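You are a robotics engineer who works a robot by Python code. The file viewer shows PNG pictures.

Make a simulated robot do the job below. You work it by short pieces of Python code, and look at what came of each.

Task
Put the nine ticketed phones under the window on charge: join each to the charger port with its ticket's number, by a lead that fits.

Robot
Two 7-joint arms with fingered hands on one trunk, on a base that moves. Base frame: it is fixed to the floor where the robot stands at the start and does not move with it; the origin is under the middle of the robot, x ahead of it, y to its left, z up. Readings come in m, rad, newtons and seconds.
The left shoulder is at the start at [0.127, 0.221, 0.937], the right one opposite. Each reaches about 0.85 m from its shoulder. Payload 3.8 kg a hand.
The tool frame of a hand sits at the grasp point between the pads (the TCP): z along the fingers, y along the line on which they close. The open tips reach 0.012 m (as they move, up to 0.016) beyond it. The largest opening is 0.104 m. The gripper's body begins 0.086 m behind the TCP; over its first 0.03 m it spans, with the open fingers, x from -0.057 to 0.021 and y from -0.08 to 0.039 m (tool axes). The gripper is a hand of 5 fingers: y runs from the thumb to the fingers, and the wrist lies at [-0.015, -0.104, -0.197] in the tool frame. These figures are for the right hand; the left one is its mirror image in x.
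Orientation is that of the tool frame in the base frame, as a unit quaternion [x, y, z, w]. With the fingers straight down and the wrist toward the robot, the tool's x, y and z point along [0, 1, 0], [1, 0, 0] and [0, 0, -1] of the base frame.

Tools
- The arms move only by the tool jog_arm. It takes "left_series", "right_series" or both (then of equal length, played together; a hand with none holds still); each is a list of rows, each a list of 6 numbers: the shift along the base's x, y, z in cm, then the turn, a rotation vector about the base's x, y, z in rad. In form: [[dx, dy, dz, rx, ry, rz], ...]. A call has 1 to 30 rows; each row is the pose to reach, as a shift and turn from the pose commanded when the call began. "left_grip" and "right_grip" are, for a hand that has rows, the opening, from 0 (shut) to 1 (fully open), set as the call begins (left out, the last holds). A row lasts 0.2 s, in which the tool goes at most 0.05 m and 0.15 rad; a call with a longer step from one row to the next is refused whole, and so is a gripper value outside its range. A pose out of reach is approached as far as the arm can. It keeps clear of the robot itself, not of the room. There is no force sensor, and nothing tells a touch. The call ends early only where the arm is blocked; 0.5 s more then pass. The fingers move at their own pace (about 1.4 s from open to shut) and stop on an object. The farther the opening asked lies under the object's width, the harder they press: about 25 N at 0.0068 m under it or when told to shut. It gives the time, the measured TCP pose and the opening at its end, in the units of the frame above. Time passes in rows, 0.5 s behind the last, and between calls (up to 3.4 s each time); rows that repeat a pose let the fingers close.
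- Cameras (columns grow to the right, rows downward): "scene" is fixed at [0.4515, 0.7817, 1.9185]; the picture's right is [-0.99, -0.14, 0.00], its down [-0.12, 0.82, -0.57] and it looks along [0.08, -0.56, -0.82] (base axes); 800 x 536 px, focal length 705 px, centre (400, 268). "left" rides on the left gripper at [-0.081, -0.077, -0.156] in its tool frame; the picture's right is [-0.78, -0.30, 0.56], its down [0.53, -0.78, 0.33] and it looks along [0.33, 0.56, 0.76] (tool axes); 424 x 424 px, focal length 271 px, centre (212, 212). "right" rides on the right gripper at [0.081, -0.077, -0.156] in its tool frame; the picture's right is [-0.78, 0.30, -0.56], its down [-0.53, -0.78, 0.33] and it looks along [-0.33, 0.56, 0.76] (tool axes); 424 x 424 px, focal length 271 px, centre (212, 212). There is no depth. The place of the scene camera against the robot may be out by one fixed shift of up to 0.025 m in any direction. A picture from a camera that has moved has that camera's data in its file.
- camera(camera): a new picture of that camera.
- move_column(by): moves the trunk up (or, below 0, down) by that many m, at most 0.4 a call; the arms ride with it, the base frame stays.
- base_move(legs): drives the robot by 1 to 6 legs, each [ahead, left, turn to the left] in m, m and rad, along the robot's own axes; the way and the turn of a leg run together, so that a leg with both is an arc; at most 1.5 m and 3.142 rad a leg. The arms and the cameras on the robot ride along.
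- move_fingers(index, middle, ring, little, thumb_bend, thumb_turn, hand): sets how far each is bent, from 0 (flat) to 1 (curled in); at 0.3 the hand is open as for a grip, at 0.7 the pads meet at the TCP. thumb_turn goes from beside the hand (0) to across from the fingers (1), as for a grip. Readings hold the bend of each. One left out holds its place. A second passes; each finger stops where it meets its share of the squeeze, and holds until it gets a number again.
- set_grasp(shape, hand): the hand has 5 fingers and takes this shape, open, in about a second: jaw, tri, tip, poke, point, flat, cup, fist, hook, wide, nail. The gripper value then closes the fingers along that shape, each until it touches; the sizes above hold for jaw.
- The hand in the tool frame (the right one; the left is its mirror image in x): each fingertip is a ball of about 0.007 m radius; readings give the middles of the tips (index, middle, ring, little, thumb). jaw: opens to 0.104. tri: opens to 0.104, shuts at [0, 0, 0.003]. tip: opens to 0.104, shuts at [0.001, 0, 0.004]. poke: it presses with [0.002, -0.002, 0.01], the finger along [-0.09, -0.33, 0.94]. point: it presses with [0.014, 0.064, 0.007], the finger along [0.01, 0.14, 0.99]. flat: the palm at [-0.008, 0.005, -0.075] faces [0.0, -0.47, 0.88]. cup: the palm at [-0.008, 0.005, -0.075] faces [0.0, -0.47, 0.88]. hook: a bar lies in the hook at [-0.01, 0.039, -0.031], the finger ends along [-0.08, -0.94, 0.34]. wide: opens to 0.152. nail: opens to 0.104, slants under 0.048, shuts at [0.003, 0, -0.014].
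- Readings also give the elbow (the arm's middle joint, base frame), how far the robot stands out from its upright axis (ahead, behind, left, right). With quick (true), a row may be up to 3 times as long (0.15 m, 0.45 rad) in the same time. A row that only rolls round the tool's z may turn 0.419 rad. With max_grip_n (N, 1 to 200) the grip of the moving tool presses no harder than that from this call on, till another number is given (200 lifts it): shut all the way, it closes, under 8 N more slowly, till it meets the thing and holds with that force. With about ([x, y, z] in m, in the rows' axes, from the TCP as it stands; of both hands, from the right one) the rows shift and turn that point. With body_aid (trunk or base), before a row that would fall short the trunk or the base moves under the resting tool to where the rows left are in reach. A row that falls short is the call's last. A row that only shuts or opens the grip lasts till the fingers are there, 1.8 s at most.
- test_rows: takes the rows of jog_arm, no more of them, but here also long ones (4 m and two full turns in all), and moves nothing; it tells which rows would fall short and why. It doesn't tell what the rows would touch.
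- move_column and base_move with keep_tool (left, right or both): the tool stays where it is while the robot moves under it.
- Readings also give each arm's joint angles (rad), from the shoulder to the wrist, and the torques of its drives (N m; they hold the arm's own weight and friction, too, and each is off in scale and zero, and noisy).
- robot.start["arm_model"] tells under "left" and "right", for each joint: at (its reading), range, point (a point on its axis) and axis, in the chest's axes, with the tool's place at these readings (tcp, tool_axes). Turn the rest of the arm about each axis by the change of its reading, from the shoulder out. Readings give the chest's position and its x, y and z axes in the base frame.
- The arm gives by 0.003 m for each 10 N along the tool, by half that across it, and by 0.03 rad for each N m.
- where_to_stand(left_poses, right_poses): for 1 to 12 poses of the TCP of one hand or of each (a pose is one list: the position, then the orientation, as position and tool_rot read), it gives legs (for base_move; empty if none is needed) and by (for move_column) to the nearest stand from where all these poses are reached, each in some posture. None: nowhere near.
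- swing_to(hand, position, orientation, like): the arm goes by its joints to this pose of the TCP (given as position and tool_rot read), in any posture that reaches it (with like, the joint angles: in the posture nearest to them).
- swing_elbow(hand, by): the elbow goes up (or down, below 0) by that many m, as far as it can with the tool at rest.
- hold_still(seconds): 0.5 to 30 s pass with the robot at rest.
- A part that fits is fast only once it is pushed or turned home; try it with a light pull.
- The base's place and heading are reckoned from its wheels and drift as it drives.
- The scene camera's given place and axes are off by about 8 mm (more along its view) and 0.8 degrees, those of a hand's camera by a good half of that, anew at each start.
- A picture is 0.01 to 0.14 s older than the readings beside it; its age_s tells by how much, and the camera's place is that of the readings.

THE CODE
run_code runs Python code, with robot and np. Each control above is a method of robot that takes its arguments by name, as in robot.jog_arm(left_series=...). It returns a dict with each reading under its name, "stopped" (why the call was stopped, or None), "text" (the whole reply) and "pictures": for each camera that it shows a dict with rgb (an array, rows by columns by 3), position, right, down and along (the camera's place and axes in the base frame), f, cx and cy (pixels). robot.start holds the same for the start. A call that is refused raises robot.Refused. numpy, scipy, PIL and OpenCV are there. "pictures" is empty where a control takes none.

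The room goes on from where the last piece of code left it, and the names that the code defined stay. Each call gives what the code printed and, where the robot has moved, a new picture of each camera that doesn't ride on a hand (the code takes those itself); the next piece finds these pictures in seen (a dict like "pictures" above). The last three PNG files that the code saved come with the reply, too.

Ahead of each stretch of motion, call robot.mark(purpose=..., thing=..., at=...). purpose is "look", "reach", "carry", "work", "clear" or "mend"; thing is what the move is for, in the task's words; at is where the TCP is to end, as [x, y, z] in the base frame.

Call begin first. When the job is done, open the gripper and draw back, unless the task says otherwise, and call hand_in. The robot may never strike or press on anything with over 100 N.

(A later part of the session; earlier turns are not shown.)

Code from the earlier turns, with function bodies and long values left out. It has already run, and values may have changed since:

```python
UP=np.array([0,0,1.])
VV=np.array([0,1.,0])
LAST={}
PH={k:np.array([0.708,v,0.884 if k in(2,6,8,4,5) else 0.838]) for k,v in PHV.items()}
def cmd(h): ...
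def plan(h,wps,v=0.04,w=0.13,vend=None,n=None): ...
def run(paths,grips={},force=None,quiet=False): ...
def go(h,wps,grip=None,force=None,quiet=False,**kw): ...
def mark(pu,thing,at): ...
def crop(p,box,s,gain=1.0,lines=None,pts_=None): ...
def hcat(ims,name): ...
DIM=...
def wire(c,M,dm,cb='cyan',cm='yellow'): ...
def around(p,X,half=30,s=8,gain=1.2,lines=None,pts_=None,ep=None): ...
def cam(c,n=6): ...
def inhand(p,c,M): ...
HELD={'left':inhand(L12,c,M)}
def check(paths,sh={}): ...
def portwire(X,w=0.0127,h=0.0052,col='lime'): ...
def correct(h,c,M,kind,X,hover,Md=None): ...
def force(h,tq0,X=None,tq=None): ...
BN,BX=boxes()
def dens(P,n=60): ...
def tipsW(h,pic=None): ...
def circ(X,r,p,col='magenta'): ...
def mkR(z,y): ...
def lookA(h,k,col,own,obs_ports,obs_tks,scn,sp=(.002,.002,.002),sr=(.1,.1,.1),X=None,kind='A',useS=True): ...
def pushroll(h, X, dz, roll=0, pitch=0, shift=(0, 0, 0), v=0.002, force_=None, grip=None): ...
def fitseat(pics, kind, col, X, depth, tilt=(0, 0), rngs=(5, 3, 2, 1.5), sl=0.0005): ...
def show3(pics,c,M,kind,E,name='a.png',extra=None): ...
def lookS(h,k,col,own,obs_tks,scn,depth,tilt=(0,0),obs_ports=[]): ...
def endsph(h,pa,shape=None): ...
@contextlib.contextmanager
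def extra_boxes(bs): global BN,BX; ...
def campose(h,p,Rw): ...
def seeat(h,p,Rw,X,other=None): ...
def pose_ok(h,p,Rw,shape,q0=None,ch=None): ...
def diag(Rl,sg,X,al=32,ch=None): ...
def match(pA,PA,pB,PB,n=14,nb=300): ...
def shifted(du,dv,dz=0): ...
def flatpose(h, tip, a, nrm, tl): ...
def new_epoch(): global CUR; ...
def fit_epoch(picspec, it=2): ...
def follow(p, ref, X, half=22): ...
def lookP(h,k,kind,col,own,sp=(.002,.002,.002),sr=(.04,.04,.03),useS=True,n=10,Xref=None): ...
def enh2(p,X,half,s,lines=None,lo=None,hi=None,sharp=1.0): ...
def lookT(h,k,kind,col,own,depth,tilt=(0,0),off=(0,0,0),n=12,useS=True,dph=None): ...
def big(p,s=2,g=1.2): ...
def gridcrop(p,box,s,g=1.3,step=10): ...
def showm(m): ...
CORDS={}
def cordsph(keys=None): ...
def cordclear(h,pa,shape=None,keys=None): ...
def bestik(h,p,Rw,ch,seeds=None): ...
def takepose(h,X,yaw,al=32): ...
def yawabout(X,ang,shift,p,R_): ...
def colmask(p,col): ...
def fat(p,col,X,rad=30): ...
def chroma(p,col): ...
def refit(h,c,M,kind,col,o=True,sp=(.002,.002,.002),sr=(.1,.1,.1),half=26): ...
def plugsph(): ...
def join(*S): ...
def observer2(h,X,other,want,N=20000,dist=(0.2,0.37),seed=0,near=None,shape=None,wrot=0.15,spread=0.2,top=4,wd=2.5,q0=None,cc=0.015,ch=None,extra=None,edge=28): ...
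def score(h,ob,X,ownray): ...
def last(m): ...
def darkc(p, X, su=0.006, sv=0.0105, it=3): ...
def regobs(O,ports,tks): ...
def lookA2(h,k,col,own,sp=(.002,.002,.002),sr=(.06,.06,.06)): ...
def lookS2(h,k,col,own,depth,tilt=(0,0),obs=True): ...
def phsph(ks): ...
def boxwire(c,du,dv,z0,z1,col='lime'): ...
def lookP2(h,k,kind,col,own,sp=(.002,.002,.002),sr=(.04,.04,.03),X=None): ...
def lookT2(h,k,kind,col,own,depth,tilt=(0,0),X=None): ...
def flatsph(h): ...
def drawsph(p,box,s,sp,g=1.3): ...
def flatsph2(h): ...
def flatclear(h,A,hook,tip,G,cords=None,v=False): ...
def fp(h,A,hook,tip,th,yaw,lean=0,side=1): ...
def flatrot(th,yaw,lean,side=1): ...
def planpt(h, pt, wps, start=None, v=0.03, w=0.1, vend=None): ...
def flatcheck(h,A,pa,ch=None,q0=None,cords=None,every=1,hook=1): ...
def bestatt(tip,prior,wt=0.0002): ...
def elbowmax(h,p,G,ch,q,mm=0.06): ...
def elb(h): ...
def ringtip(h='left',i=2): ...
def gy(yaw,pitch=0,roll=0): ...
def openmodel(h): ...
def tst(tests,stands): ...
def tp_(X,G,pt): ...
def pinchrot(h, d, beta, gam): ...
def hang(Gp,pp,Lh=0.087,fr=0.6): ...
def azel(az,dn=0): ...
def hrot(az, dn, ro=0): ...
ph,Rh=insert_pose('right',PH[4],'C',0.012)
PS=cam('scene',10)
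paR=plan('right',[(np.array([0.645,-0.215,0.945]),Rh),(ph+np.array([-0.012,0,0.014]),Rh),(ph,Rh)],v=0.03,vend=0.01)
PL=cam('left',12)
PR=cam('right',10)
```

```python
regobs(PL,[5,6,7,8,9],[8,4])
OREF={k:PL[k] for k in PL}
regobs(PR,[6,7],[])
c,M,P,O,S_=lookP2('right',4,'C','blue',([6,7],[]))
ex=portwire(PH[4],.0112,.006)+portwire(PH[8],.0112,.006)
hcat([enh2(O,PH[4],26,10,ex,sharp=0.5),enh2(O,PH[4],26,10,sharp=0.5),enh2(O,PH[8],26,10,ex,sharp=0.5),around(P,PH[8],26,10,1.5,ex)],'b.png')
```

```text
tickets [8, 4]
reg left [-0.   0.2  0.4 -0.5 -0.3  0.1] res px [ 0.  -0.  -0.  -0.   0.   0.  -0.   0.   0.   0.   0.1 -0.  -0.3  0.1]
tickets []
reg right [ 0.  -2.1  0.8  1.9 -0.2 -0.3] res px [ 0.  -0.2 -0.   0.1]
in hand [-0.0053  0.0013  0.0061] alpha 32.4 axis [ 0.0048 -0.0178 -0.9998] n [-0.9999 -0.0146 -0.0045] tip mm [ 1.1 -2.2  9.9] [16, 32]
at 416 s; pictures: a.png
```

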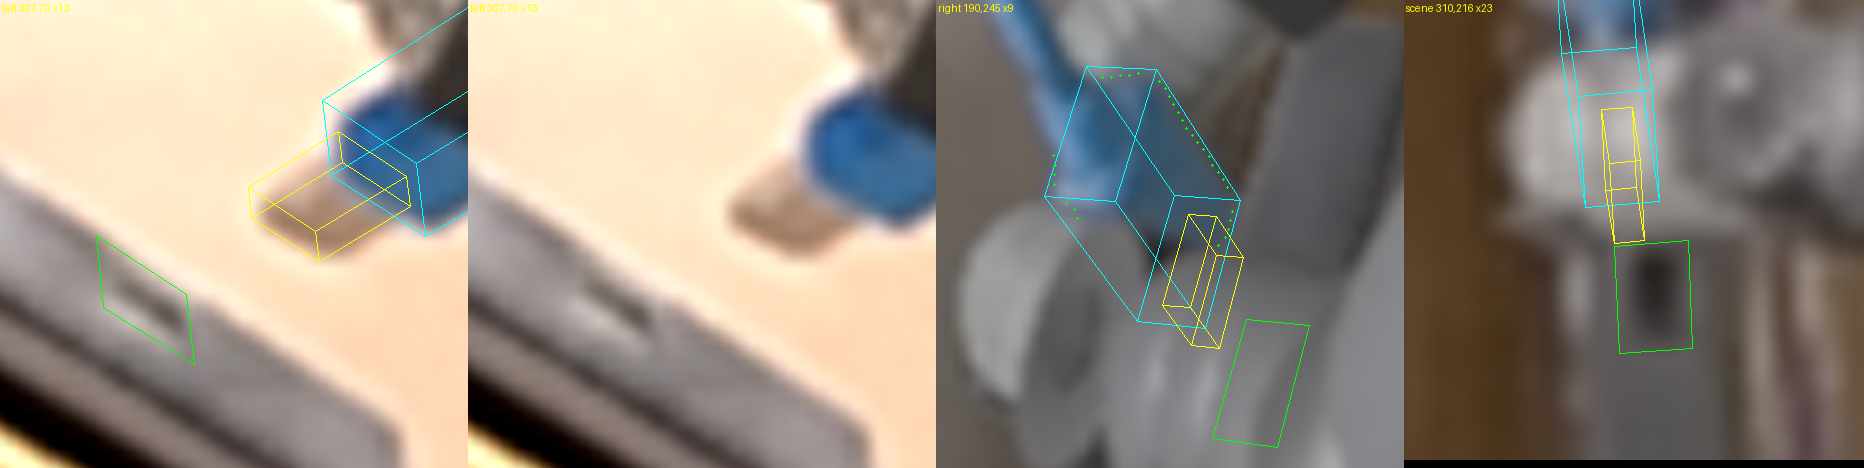

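```python
HELD['right']=inhand(P,c,M)
pt,Rt=correct('right',c,M,'C',PH[4]+np.array([0,0.0008,0]),0.0012)
mark('work','phone plug into phone 4',pt)
run({'right':plan('right',[(pt,Rt)],v=0.005)})
c,M,P,O,S_=lookP2('right',4,'C','blue',([6,7],[]))
```

```text
right at [ 0.703  -0.1721  0.9104] off mm [ 0.3 -1.3 -0.9] mrad [-5. -7.  5.] gap 0.0045 idx [0.0009 0.0115 0.0037] thb [-0.0008 -0.0112  0.003 ] q [ 2.12  0.65 -1.56  1.4  -2.63  1.57 -0.48] tq [15.64 -1.34  7.47  0.98 -0.95  0.01  0.02]
in hand [-0.0048  0.0004  0.0044] alpha 31.0 axis [-0.0193 -0.0072 -0.9998] n [-0.9998 -0.001   0.0193] tip mm [-1.3  1.8  2.7] [16, 33]
at 417 s; pictures: scene, a.png
```

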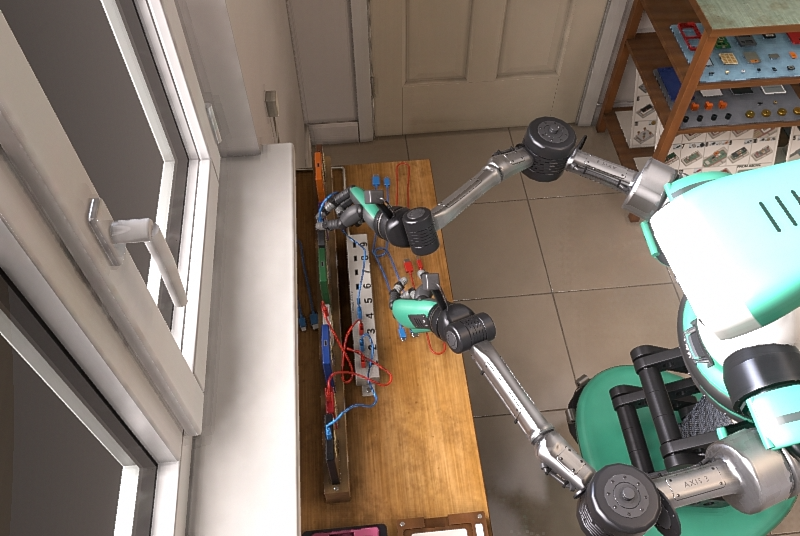

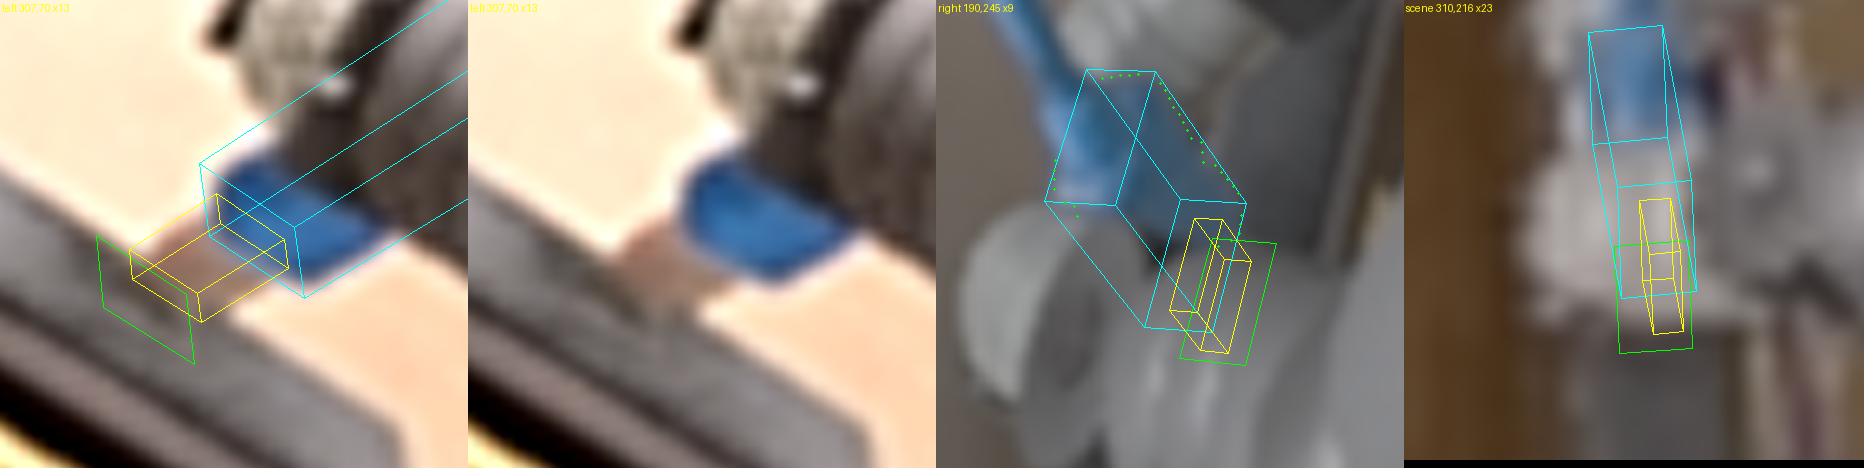

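```python
def phtop(k,hw=0.034,ht=0.0045):
    X=PH[k];C=[X+[a*ht,b*hw,0] for a,b in((-1,-1),(-1,1),(1,1),(1,-1))];return [(C[i],C[(i+1)%4],'magenta') for i in range(4)]
ex=phtop(4)+phtop(8)+phtop(5)+portwire(PH[8],.0112,.006)+portwire(PH[5],.0112,.006)+portwire(PH[4],.0112,.006)+wire(c,M,DIM['C'])
hcat([crop(P,(170,225,260,424),5,1.6,ex),crop(P,(170,225,260,424),5,1.6),crop(S_,(305,195,345,285),11,1.4,ex),crop(S_,(305,195,345,285),11,1.4)],'a.png');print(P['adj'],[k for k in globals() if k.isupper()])
```

```text
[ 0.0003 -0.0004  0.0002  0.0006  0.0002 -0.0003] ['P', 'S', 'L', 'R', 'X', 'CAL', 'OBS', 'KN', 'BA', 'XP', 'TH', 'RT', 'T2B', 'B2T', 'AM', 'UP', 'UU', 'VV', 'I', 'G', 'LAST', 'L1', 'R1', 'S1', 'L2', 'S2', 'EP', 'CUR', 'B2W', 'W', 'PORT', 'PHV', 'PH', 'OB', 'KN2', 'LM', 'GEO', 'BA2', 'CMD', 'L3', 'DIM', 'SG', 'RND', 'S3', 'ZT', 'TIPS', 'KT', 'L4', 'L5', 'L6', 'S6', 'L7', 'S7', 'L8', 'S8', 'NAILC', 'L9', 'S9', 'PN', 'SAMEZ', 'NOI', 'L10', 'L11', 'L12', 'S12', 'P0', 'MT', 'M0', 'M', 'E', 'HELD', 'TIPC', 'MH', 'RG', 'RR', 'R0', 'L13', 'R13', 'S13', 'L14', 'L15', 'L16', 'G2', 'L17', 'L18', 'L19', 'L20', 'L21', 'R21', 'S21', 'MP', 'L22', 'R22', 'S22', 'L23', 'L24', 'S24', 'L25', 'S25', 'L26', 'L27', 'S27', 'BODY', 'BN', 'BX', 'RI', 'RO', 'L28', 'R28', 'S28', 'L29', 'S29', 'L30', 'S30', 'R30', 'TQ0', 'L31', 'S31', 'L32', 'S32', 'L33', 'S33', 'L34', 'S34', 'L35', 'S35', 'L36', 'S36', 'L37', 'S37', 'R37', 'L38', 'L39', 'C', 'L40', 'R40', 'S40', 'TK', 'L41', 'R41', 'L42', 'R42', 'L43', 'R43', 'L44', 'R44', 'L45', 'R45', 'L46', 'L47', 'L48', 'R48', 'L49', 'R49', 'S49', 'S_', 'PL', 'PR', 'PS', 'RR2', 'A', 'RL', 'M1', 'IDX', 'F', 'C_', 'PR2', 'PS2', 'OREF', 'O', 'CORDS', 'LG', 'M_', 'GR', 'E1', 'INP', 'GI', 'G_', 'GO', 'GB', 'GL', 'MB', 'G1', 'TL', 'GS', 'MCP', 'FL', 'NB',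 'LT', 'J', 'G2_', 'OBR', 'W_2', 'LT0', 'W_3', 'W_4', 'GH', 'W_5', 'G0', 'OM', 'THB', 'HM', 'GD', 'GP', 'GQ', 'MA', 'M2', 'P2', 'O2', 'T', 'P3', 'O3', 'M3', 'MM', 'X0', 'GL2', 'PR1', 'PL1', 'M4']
at 417 s; pictures: a.png
```

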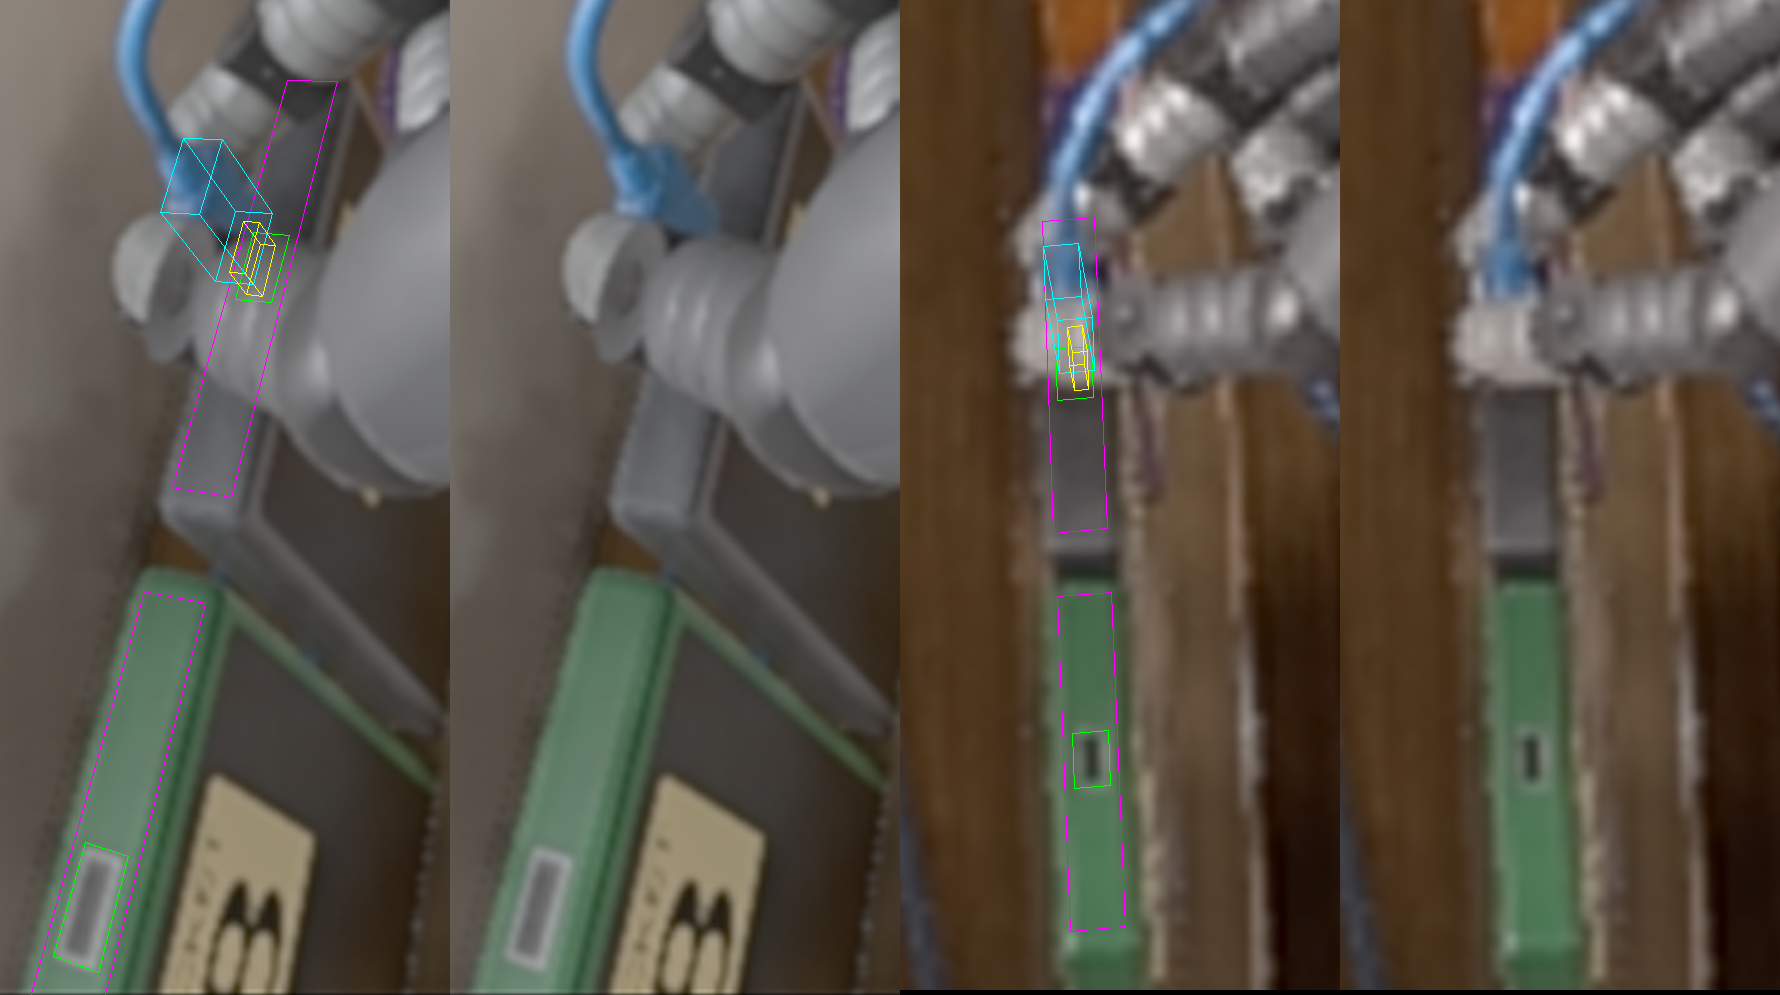

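```python
HELD['right']=inhand(P,c,M)
pt,Rt=correct('right',c,M,'C',PH[4]+np.array([0.0001,0.0008,0]),0.0006)
run({'right':plan('right',[(pt,Rt)],v=0.002)})
c,M,P,O,S_=lookP2('right',4,'C','blue',([6,7],[]));print(P['adj'])
hcat([crop(P,(170,225,260,424),4,1.6,phtop(4)+phtop(8)+portwire(PH[8],.0112,.006)+wire(c,M,DIM['C']))],'c.png')
```

```text
right at [ 0.7047 -0.1714  0.9084] off mm [ 1.1  0.6 -0.8] mrad [ 2. -2.  6.] gap 0.0045 idx [0.0009 0.0115 0.0037] thb [-0.0008 -0.0112  0.003 ] q [ 2.11  0.66 -1.56  1.4  -2.64  1.56 -0.47] tq [15.23 -1.32  7.32  1.13 -0.87 -0.06 -0.04]
in hand [-0.0049  0.0003  0.0044] alpha 30.8 axis [-0.0077  0.0178 -0.9998] n [-1.     -0.0049  0.0076] tip mm [-0.2  0.7  1. ] [17, 33]
[ 0.0005 -0.0015  0.0003  0.0012  0.0004 -0.0006]
at 418 s; pictures: scene, a.png, c.png
```

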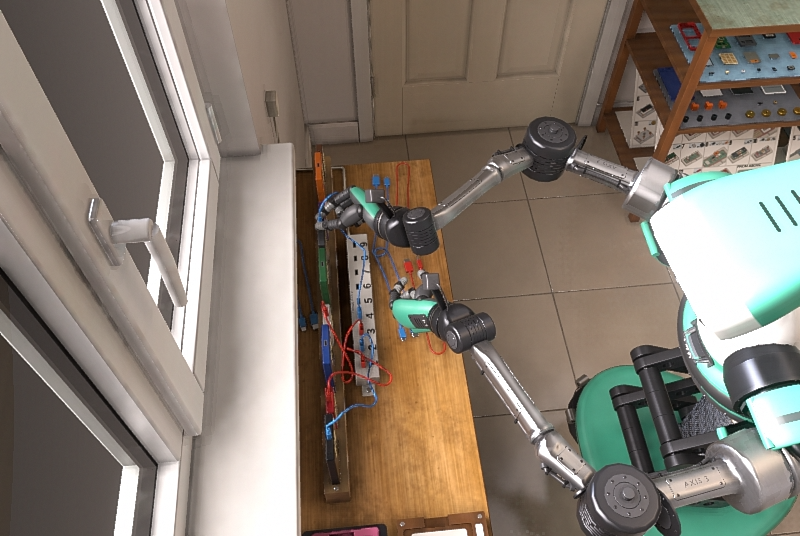

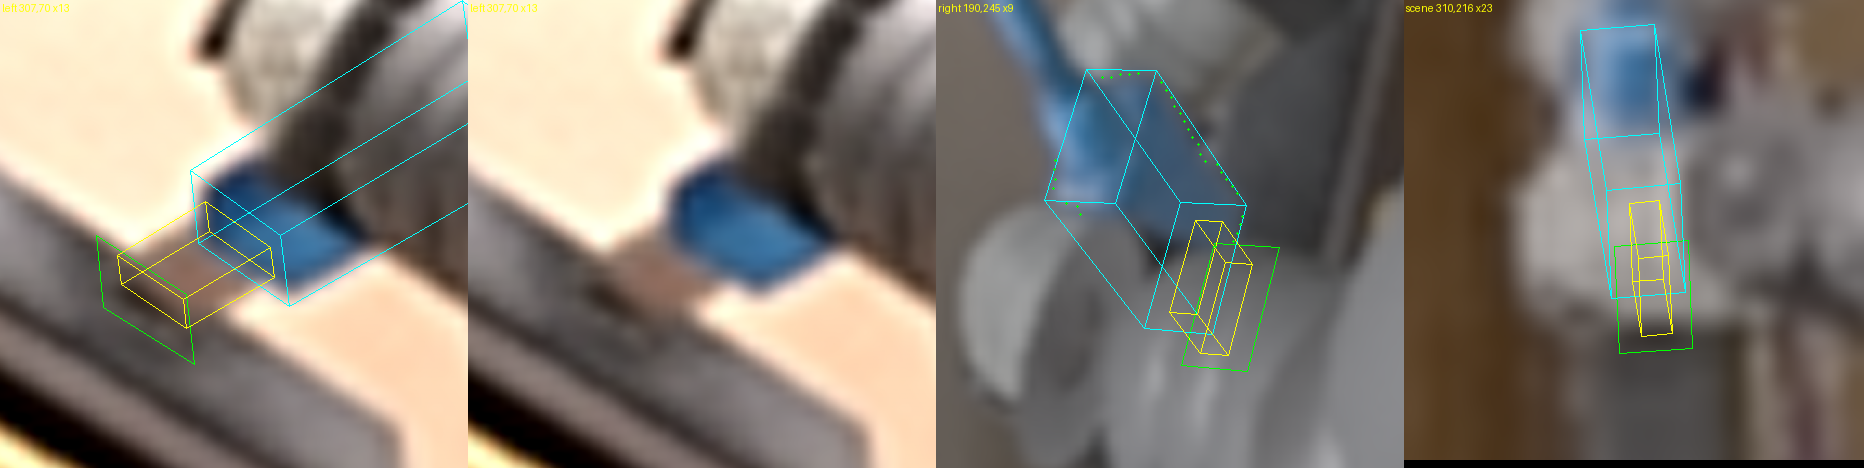

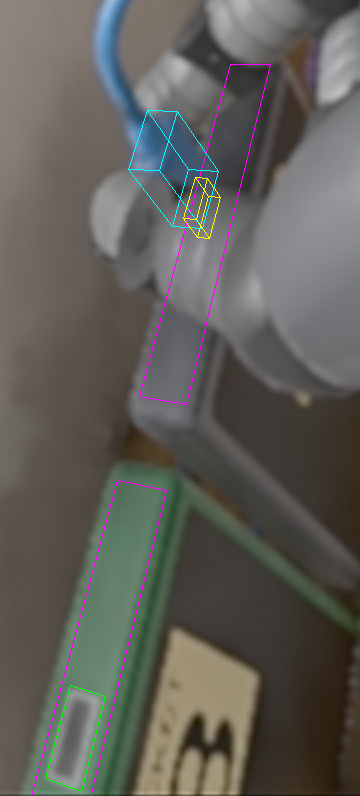

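```python
tq0=np.array(LAST['right_joint torques']);t,Rt=cmd('right')
go('right',[(t-UP*0.007,Rt)],v=0.002)
print(force('right',tq0,PH[4]))
c,M,P,O,S_=lookT2('right',4,'C','blue',([6,7],[]),0.003)
```

```text
right at [ 0.7036 -0.173   0.9045] off mm [ 0.  -1.   2.3] mrad [-2. -4.  6.] gap 0.0045 idx [0.0009 0.0115 0.0037] thb [ 0.0018 -0.0111  0.0032] q [ 2.1   0.66 -1.56  1.41 -2.65  1.55 -0.46] tq [11.78 -1.7   5.41  1.32  0.24  0.1  -0.25]
(array([ 0.3, -0.5,  5.2]), array([ 0.1 , -0.13, -0.05, -0.07,  0.  ,  0.01, -0.02]))
ticket shift px [-0.12 -0.31]
depth 1.5 top->+v -1.9 top->wall 1.5 yaw -0.4 lat [-0.4  0.7] [12, 36]
in hand [-0.0028  0.0002  0.0035]
at 419 s; pictures: scene, a.png
```

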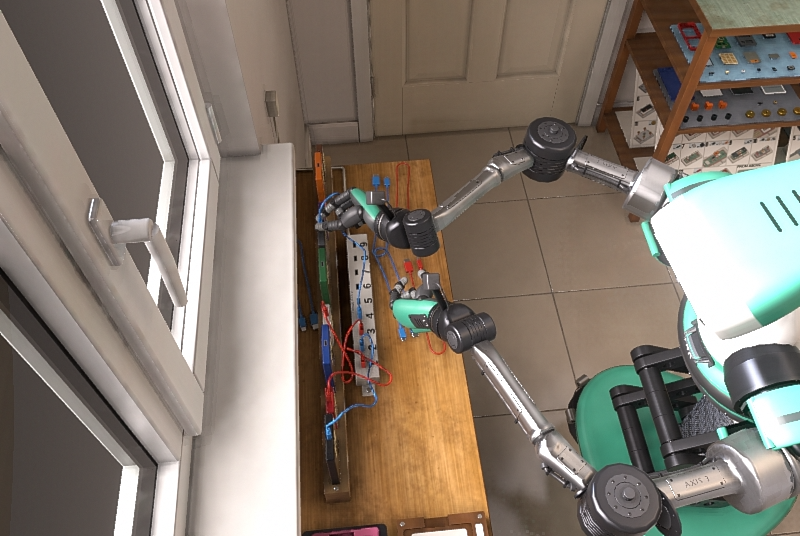

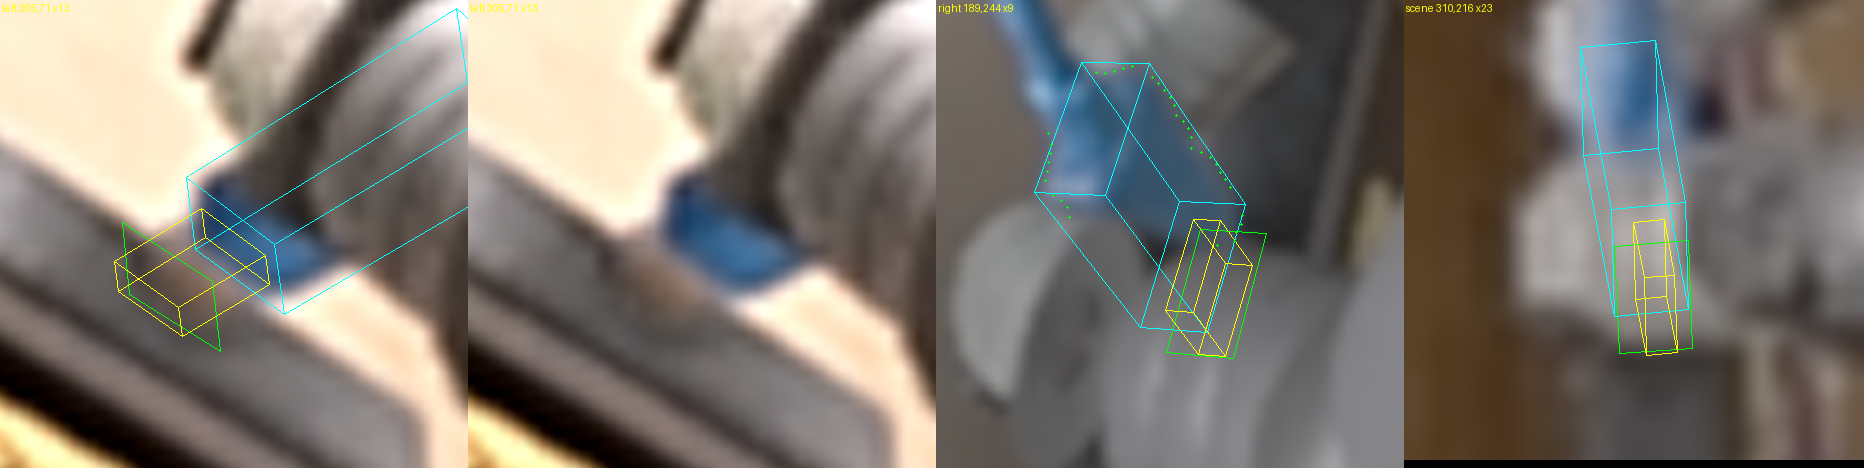

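```python
t,Rt=cmd('right')
go('right',[(t-UP*0.008+VV*0.0006,Rt)],v=0.002,force=16,grip=0)
print(force('right',tq0,PH[4]))
c,M,P,O,S_=lookT2('right',4,'C','blue',([6,7],[]),0.005)
```

```text
right at [ 0.7014 -0.1739  0.9005] off mm [-2.2 -2.5  6.3] mrad [ -2. -10.   4.] gap 0.0044 idx [0.0009 0.0115 0.0037] thb [ 0.0028 -0.0105  0.0036] q [ 2.1   0.66 -1.56  1.41 -2.65  1.55 -0.44] tq [ 8.47 -2.58  3.27  2.14  1.48  0.14 -0.51]
(array([ 1.4, -2. , 10.4]), array([ 0.44, -0.11, -0.34, -0.01, -0.02, -0.01, -0.04]))
ticket shift px [-0.48  0.5 ]
depth 4.3 top->+v -5.8 top->wall 5.8 yaw -0.0 lat [-1.5 -0.5] [12, 37]
in hand [-0.002   0.0009  0.0036]
at 421 s; pictures: scene, a.png
```

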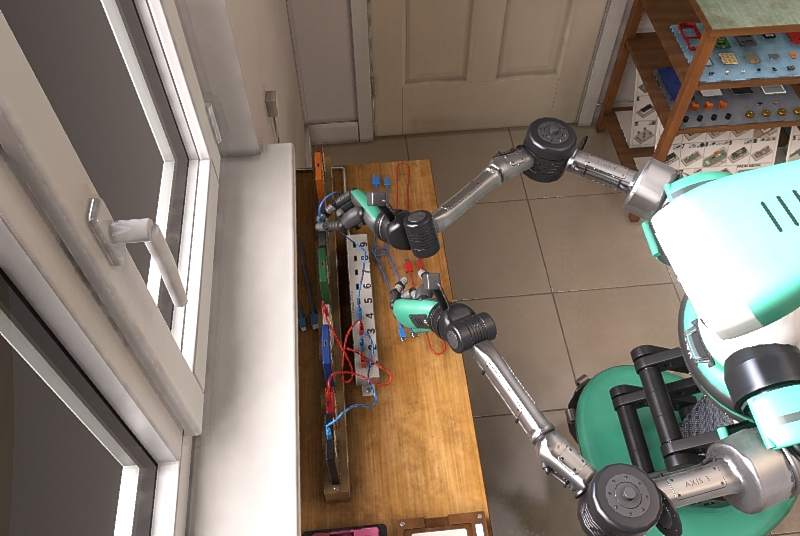

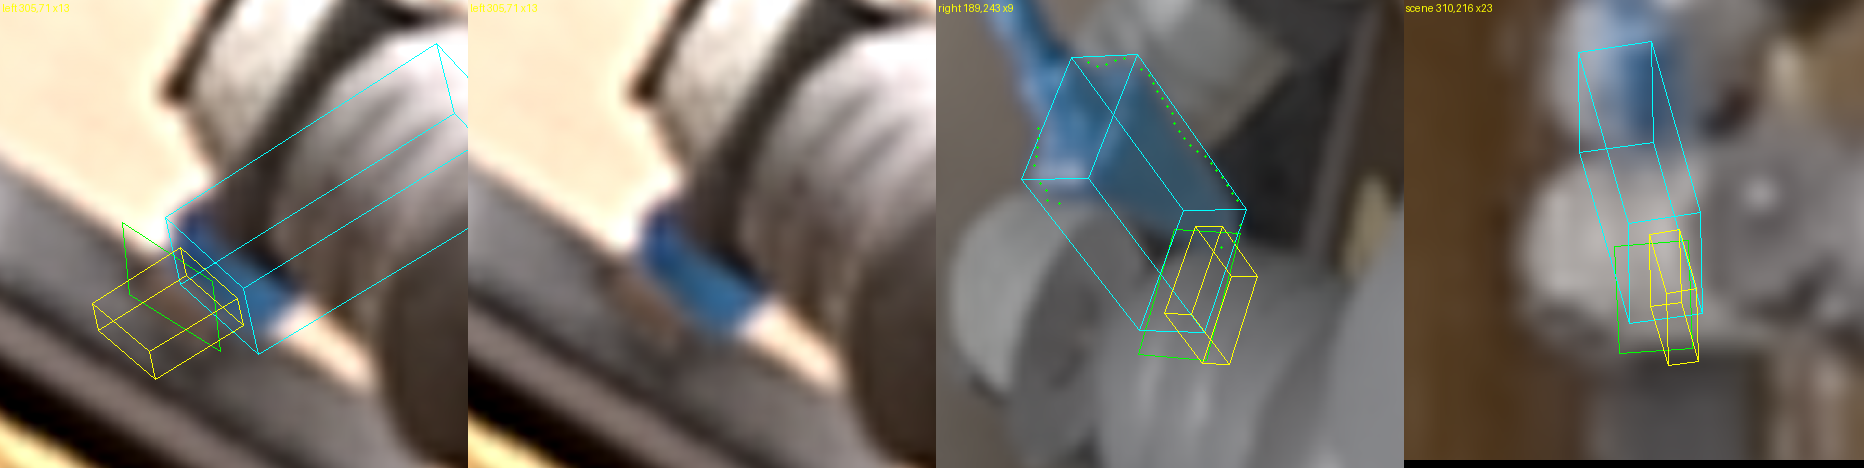

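```python
pushroll('right',PH[4],0.003,roll=1.5,pitch=-1.0,shift=(0.0012,0.0016,0),v=0.0015)
print(force('right',tq0,PH[4]))
c,M,P,O,S_=lookT2('right',4,'C','blue',([6,7],[]),0.006)
```

```text
right at [ 0.7035 -0.1717  0.8981] off mm [-1.1 -2.2  7.1] mrad [ -0. -10.   1.] gap 0.0047 idx [0.0009 0.0115 0.0037] thb [ 0.003  -0.0096  0.0028] q [ 2.09  0.66 -1.58  1.42 -2.69  1.55 -0.43] tq [ 7.55 -4.01  2.93  1.94  1.58  0.03 -0.47]
(array([ 0.2, -2.4, 11.5]), array([ 0.17, -1.16, -0.4 , -0.36, -0.12,  0.16,  0.01]))
ticket shift px [-1.06  0.25]
depth 9.1 top->+v -1.0 top->wall 5.8 yaw 0.2 lat [-0.3 -0.8] [0, 35]
in hand [-0.0032  0.0018  0.0049]
at 422 s; pictures: scene, a.png
```

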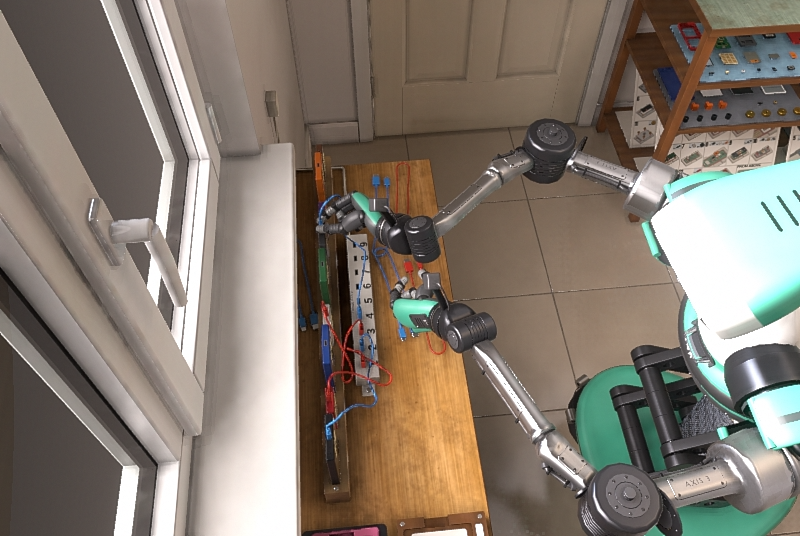

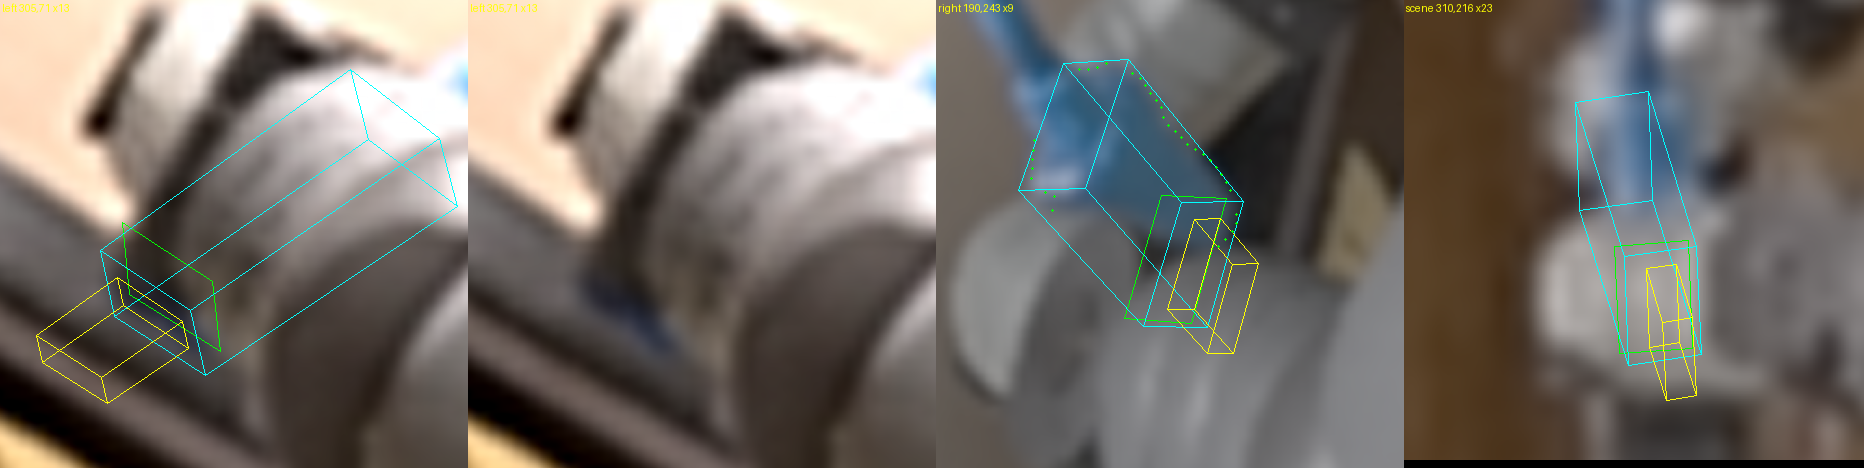

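```python
t,Rt=cmd('right')
go('right',[(t+UP*0.013+np.array([-0.0008,-0.0008,0]),Rt)],v=0.004)
print(force('right',tq0,PH[4]))
c,M,P,O,S_=lookT2('right',4,'C','blue',([6,7],[]),0.006)
```

```text
right at [ 0.705  -0.1699  0.9035] off mm [ 1.2  0.4 -0.5] mrad [2. 1. 4.] gap 0.0044 idx [0.0009 0.0115 0.0037] thb [-0.0018 -0.0098  0.0029] q [ 2.1   0.65 -1.57  1.41 -2.67  1.56 -0.44] tq [17.33 -1.81  8.41  0.47 -1.4  -0.08  0.05]
(array([-0.4,  0.3, -2.8]), array([ 0.18, -0.67,  0.1 , -0.46,  0.1 ,  0.07, -0.02]))
ticket shift px [ 0.15 -0.4 ]
depth 7.8 top->+v 2.1 top->wall 5.5 yaw 1.5 lat [0.9 0.1] [12, 36]
in hand [-0.0073  0.0026  0.0068]
at 423 s; pictures: scene, a.png
```

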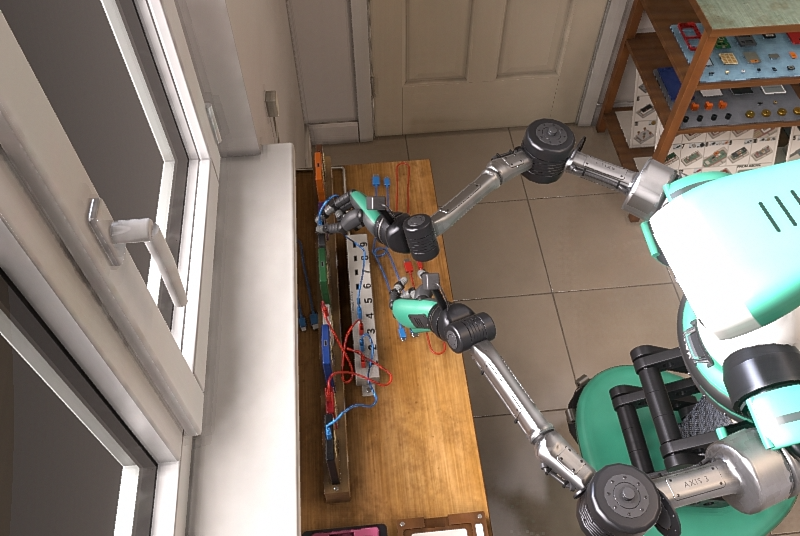

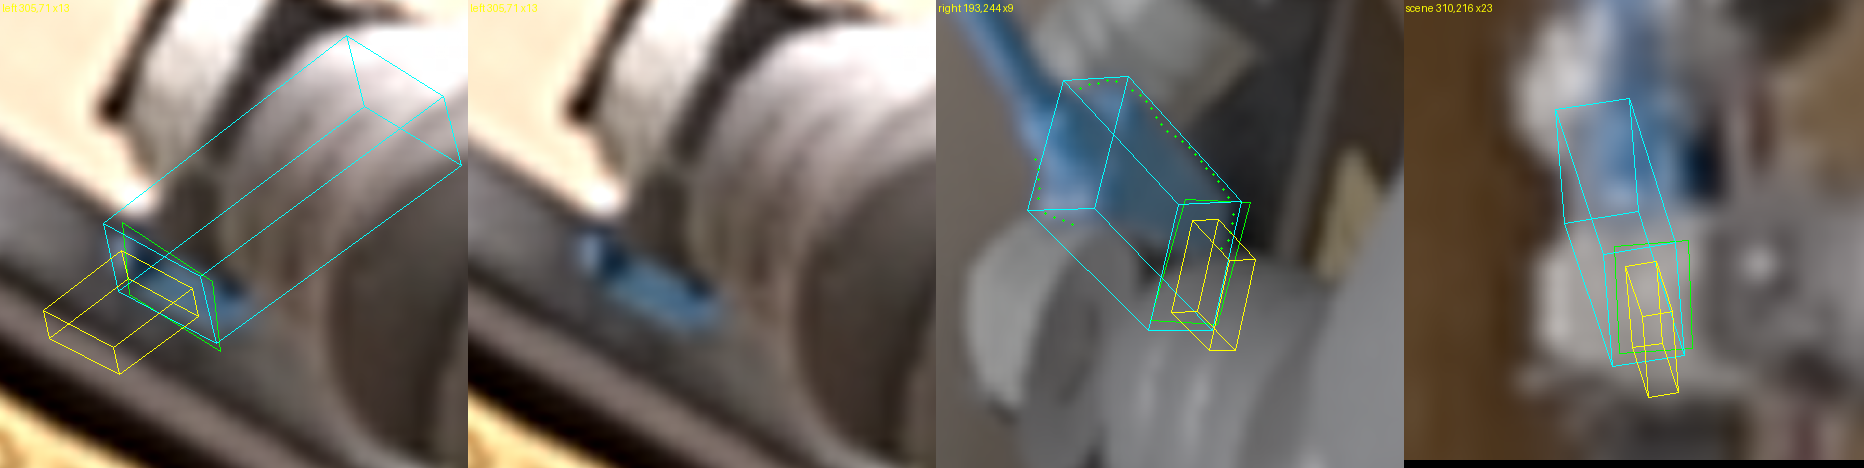

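```python
t,Rt=cmd('right');zr=Rt.apply([0,0,1])
pe=t-zr*0.10+np.array([0,-0.01,0.01])
paR=[(t-UP*0.002,Rt)]*2+plan('right',[(t-zr*0.03,Rt),(pe,Rt)],v=0.025)
check({'right':paR},{'right':('tip',0.018)})
mark('clear','phone plug in phone 4',pe)
run({'right':paR},{'right':0.18})
PL=cam('left',10);PR=cam('right',10);PS=cam('scene',10)
hcat([big(PL,2,1.4),big(PR,2,1.4)],'a.png')
```

```text
right n 8 err 0.0000 margin 0.23 |j6| 1.53 body ((0.0199, 6, 'ph4'), 0) fingers ((0.0085, 3, 'ph4'), 0) q [ 2.43  0.83 -1.78  1.78 -2.45  1.71 -0.37]
between (0.0277, 2)
right at [ 0.6178 -0.1757  0.9627] off mm [ 0.1 -1.2 -1.8] mrad [ 2. -1.  4.] gap 0.0186 idx [0.     0.0173 0.0045] thb [ 0.     -0.0167  0.0026] q [ 2.25  0.85 -1.56  1.78 -2.56  1.76 -0.46] tq [13.36 -2.94  7.87  0.1  -0.78  0.06 -0.09]
at 425 s; pictures: scene, a.png
```

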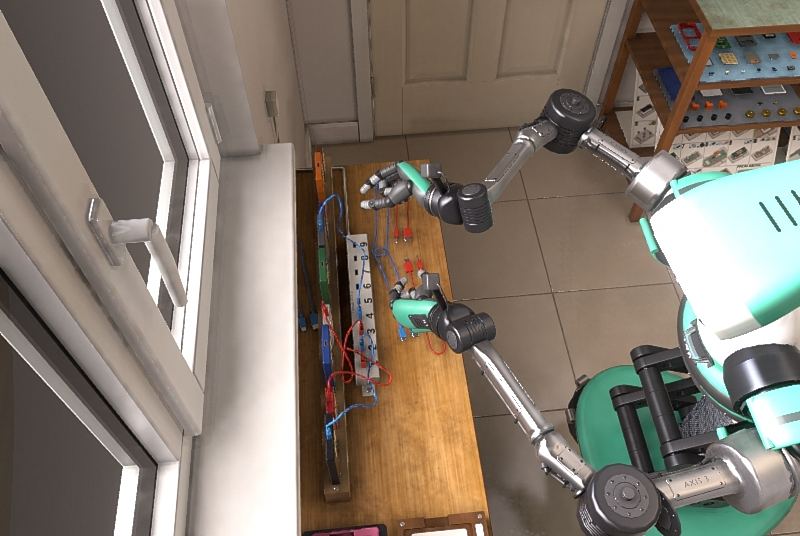

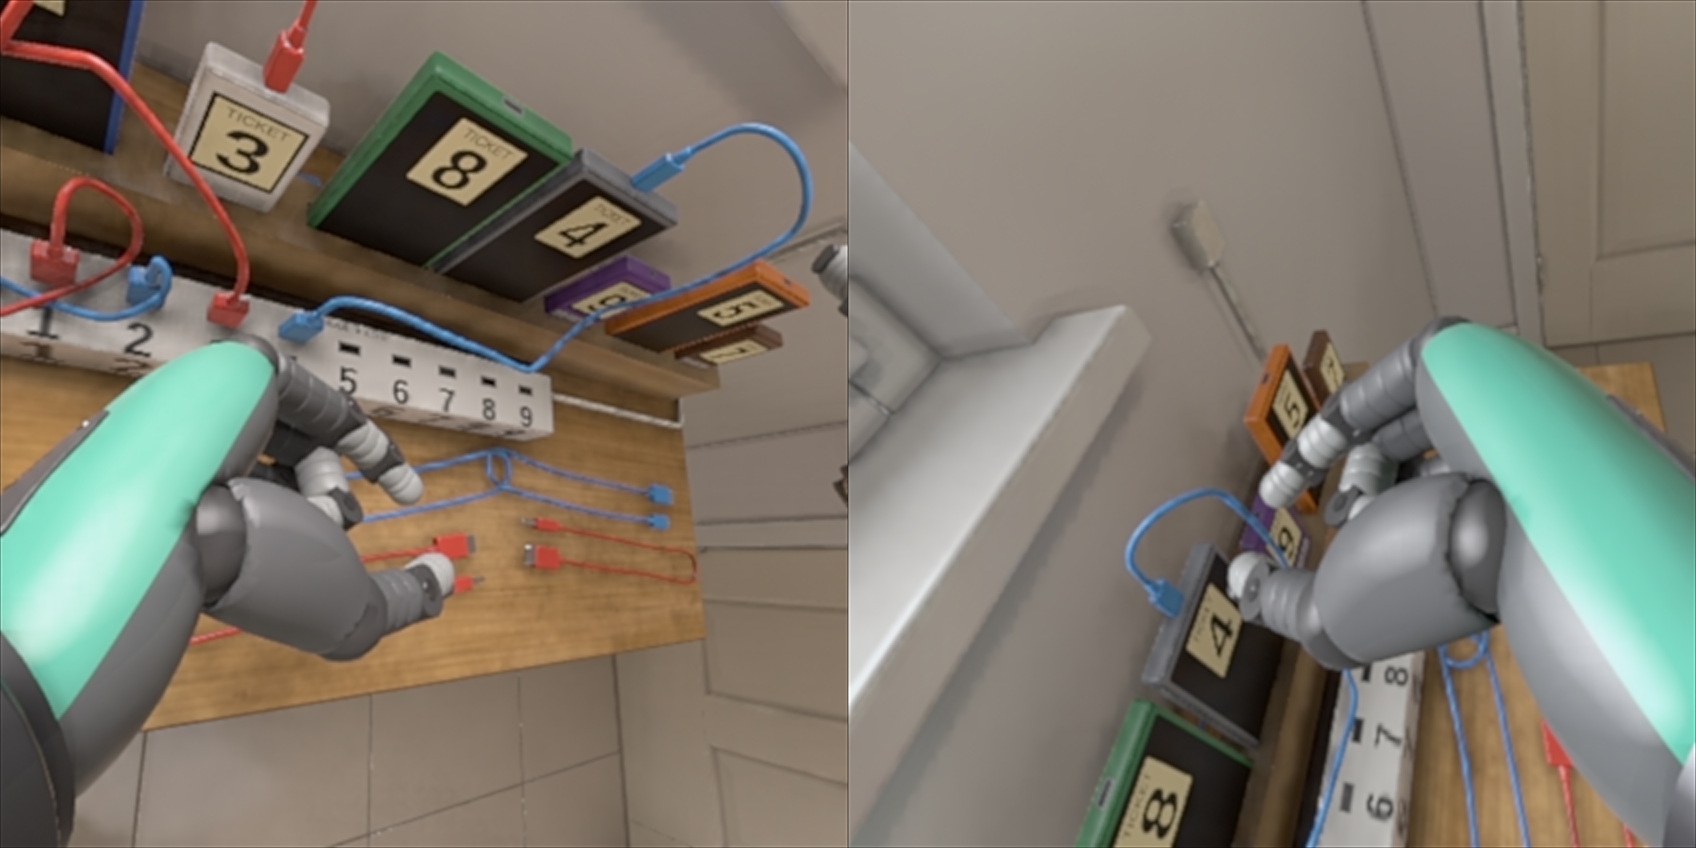

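```python
hcat([gridcrop(PS,(310,185,400,325),7),enh2(PL,np.array([0.598,-0.24,0.723]),22,18,sharp=0.7)],'a.png')
mm=match(PL,[(160,160),(176,151),(205,158),(240,177),(264,186),(280,172),(297,157),(330,148),(370,132),(398,113),(404,90),(393,70),(372,64),(350,74),(338,81)],PS,[(358,306),(358,297),(362,275),(365,255),(364,246),(355,240),(344,234),(341,222),(340,207),(337,198),(331,196),(324,203),(320,215),(321,226)],n=18);showm(mm)
```

```text
[([0.648, -0.064, 0.776], 0, np.float64(-0.5))]
[([0.646, -0.068, 0.807], 20, np.float64(0.3))]
[([0.641, -0.085, 0.818], 40, np.float64(0.6))]
[([0.635, -0.104, 0.822], 59, np.float64(0.4))]
[([0.63, -0.128, 0.821], 78, np.float64(1.0))]
[([0.626, -0.156, 0.822], 101, np.float64(0.2))]
[([0.627, -0.146, 0.854], 111, np.float64(0.7)), ([0.718, -0.33, 0.7], 298, np.float64(-0.9))]
[([0.665, -0.201, 0.832], 160, np.float64(0.6)), ([0.715, -0.294, 0.764], 287, np.float64(-0.8))]
[([0.667, -0.21, 0.853], 178, np.float64(0.8)), ([0.709, -0.288, 0.804], 268, np.float64(-0.3))]
[([0.667, -0.216, 0.875], 196, np.float64(0.1)), ([0.698, -0.275, 0.843], 251, np.float64(-0.9))]
[([0.666, -0.215, 0.896], 209, np.float64(0.6)), ([0.687, -0.256, 0.878], 241, np.float64(-0.1))]
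[([0.67, -0.221, 0.913], 225, np.float64(0.1))]
[([0.668, -0.205, 0.933], 225, np.float64(3.9))]
[([0.665, -0.178, 0.95], 215, np.float64(0.6)), ([0.678, -0.199, 0.944], 234, np.float64(-0.2))]
[([0.664, -0.148, 0.957], 197, np.float64(0.0)), ([0.691, -0.187, 0.946], 250, np.float64(-1.0))]
[([0.664, -0.129, 0.953], 179, np.float64(0.5)), ([0.699, -0.175, 0.938], 267, np.float64(-0.6))]
[([0.663, -0.122, 0.944], 168, np.float64(0.0)), ([0.703, -0.172, 0.924], 280, np.float64(-0.2))]
[([0.661, -0.119, 0.932], 157, np.float64(0.1)), ([0.704, -0.173, 0.906], 290, np.float64(-0.7))]
at 425 s; pictures: a.png
```

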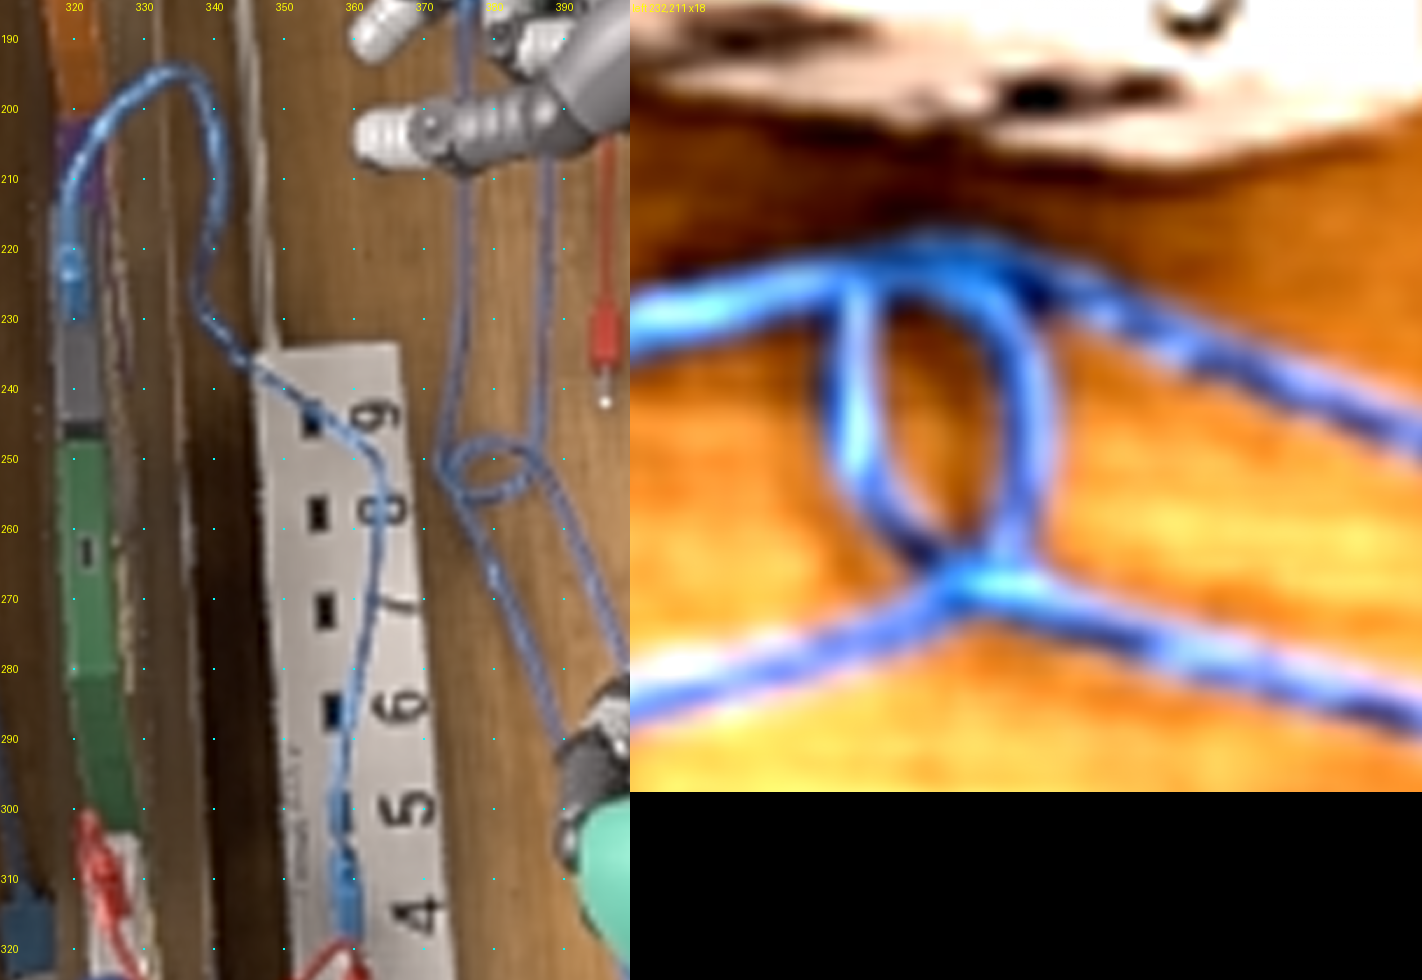

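```python
CORDS[4]=np.array([[0.647,-0.057,0.775],[0.646,-0.068,0.807],[0.641,-0.085,0.818],[0.635,-0.104,0.822],[0.63,-0.128,0.821],[0.626,-0.156,0.822],[0.645,-0.18,0.828],[0.667,-0.203,0.834],[0.668,-0.212,0.853],[0.667,-0.216,0.885],[0.67,-0.221,0.913],[0.678,-0.202,0.942],[0.691,-0.187,0.946],[0.701,-0.175,0.932],[0.705,-0.174,0.905]])
print(BN);print(np.round(BX,3))
```

```text
['table', 'charger', 'rack', 'wall', 'sill', 'other', 'ph2', 'ph1', 'ph6', 'ph3', 'ph8', 'ph4', 'ph9', 'ph5', 'ph7']
[[ 0.455  0.797 -0.49   0.95   0.68   0.72 ]
 [ 0.619  0.665 -0.26   0.077  0.7    0.75 ]
 [ 0.686  0.726 -0.465  0.288  0.7    0.772]
 [ 0.802  1.    -2.     2.     0.     2.   ]
 [ 0.741  0.9   -0.308  2.     0.95   0.985]
 [ 0.465  0.77   0.337  0.9    0.7    0.743]
 [ 0.698  0.712  0.199  0.274  0.7    0.884]
 [ 0.698  0.712  0.131  0.177  0.7    0.841]
 [ 0.699  0.713  0.034  0.109  0.7    0.884]
 [ 0.699  0.713 -0.033  0.013  0.7    0.84 ]
 [ 0.699  0.713 -0.13  -0.055  0.7    0.884]
 [ 0.699  0.713 -0.211 -0.136  0.7    0.884]
 [ 0.699  0.713 -0.279 -0.233  0.7    0.841]
 [ 0.699  0.713 -0.375 -0.3    0.7    0.885]
 [ 0.699  0.713 -0.442 -0.396  0.7    0.841]]
at 425 s; pictures: none, as the robot has not moved
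```

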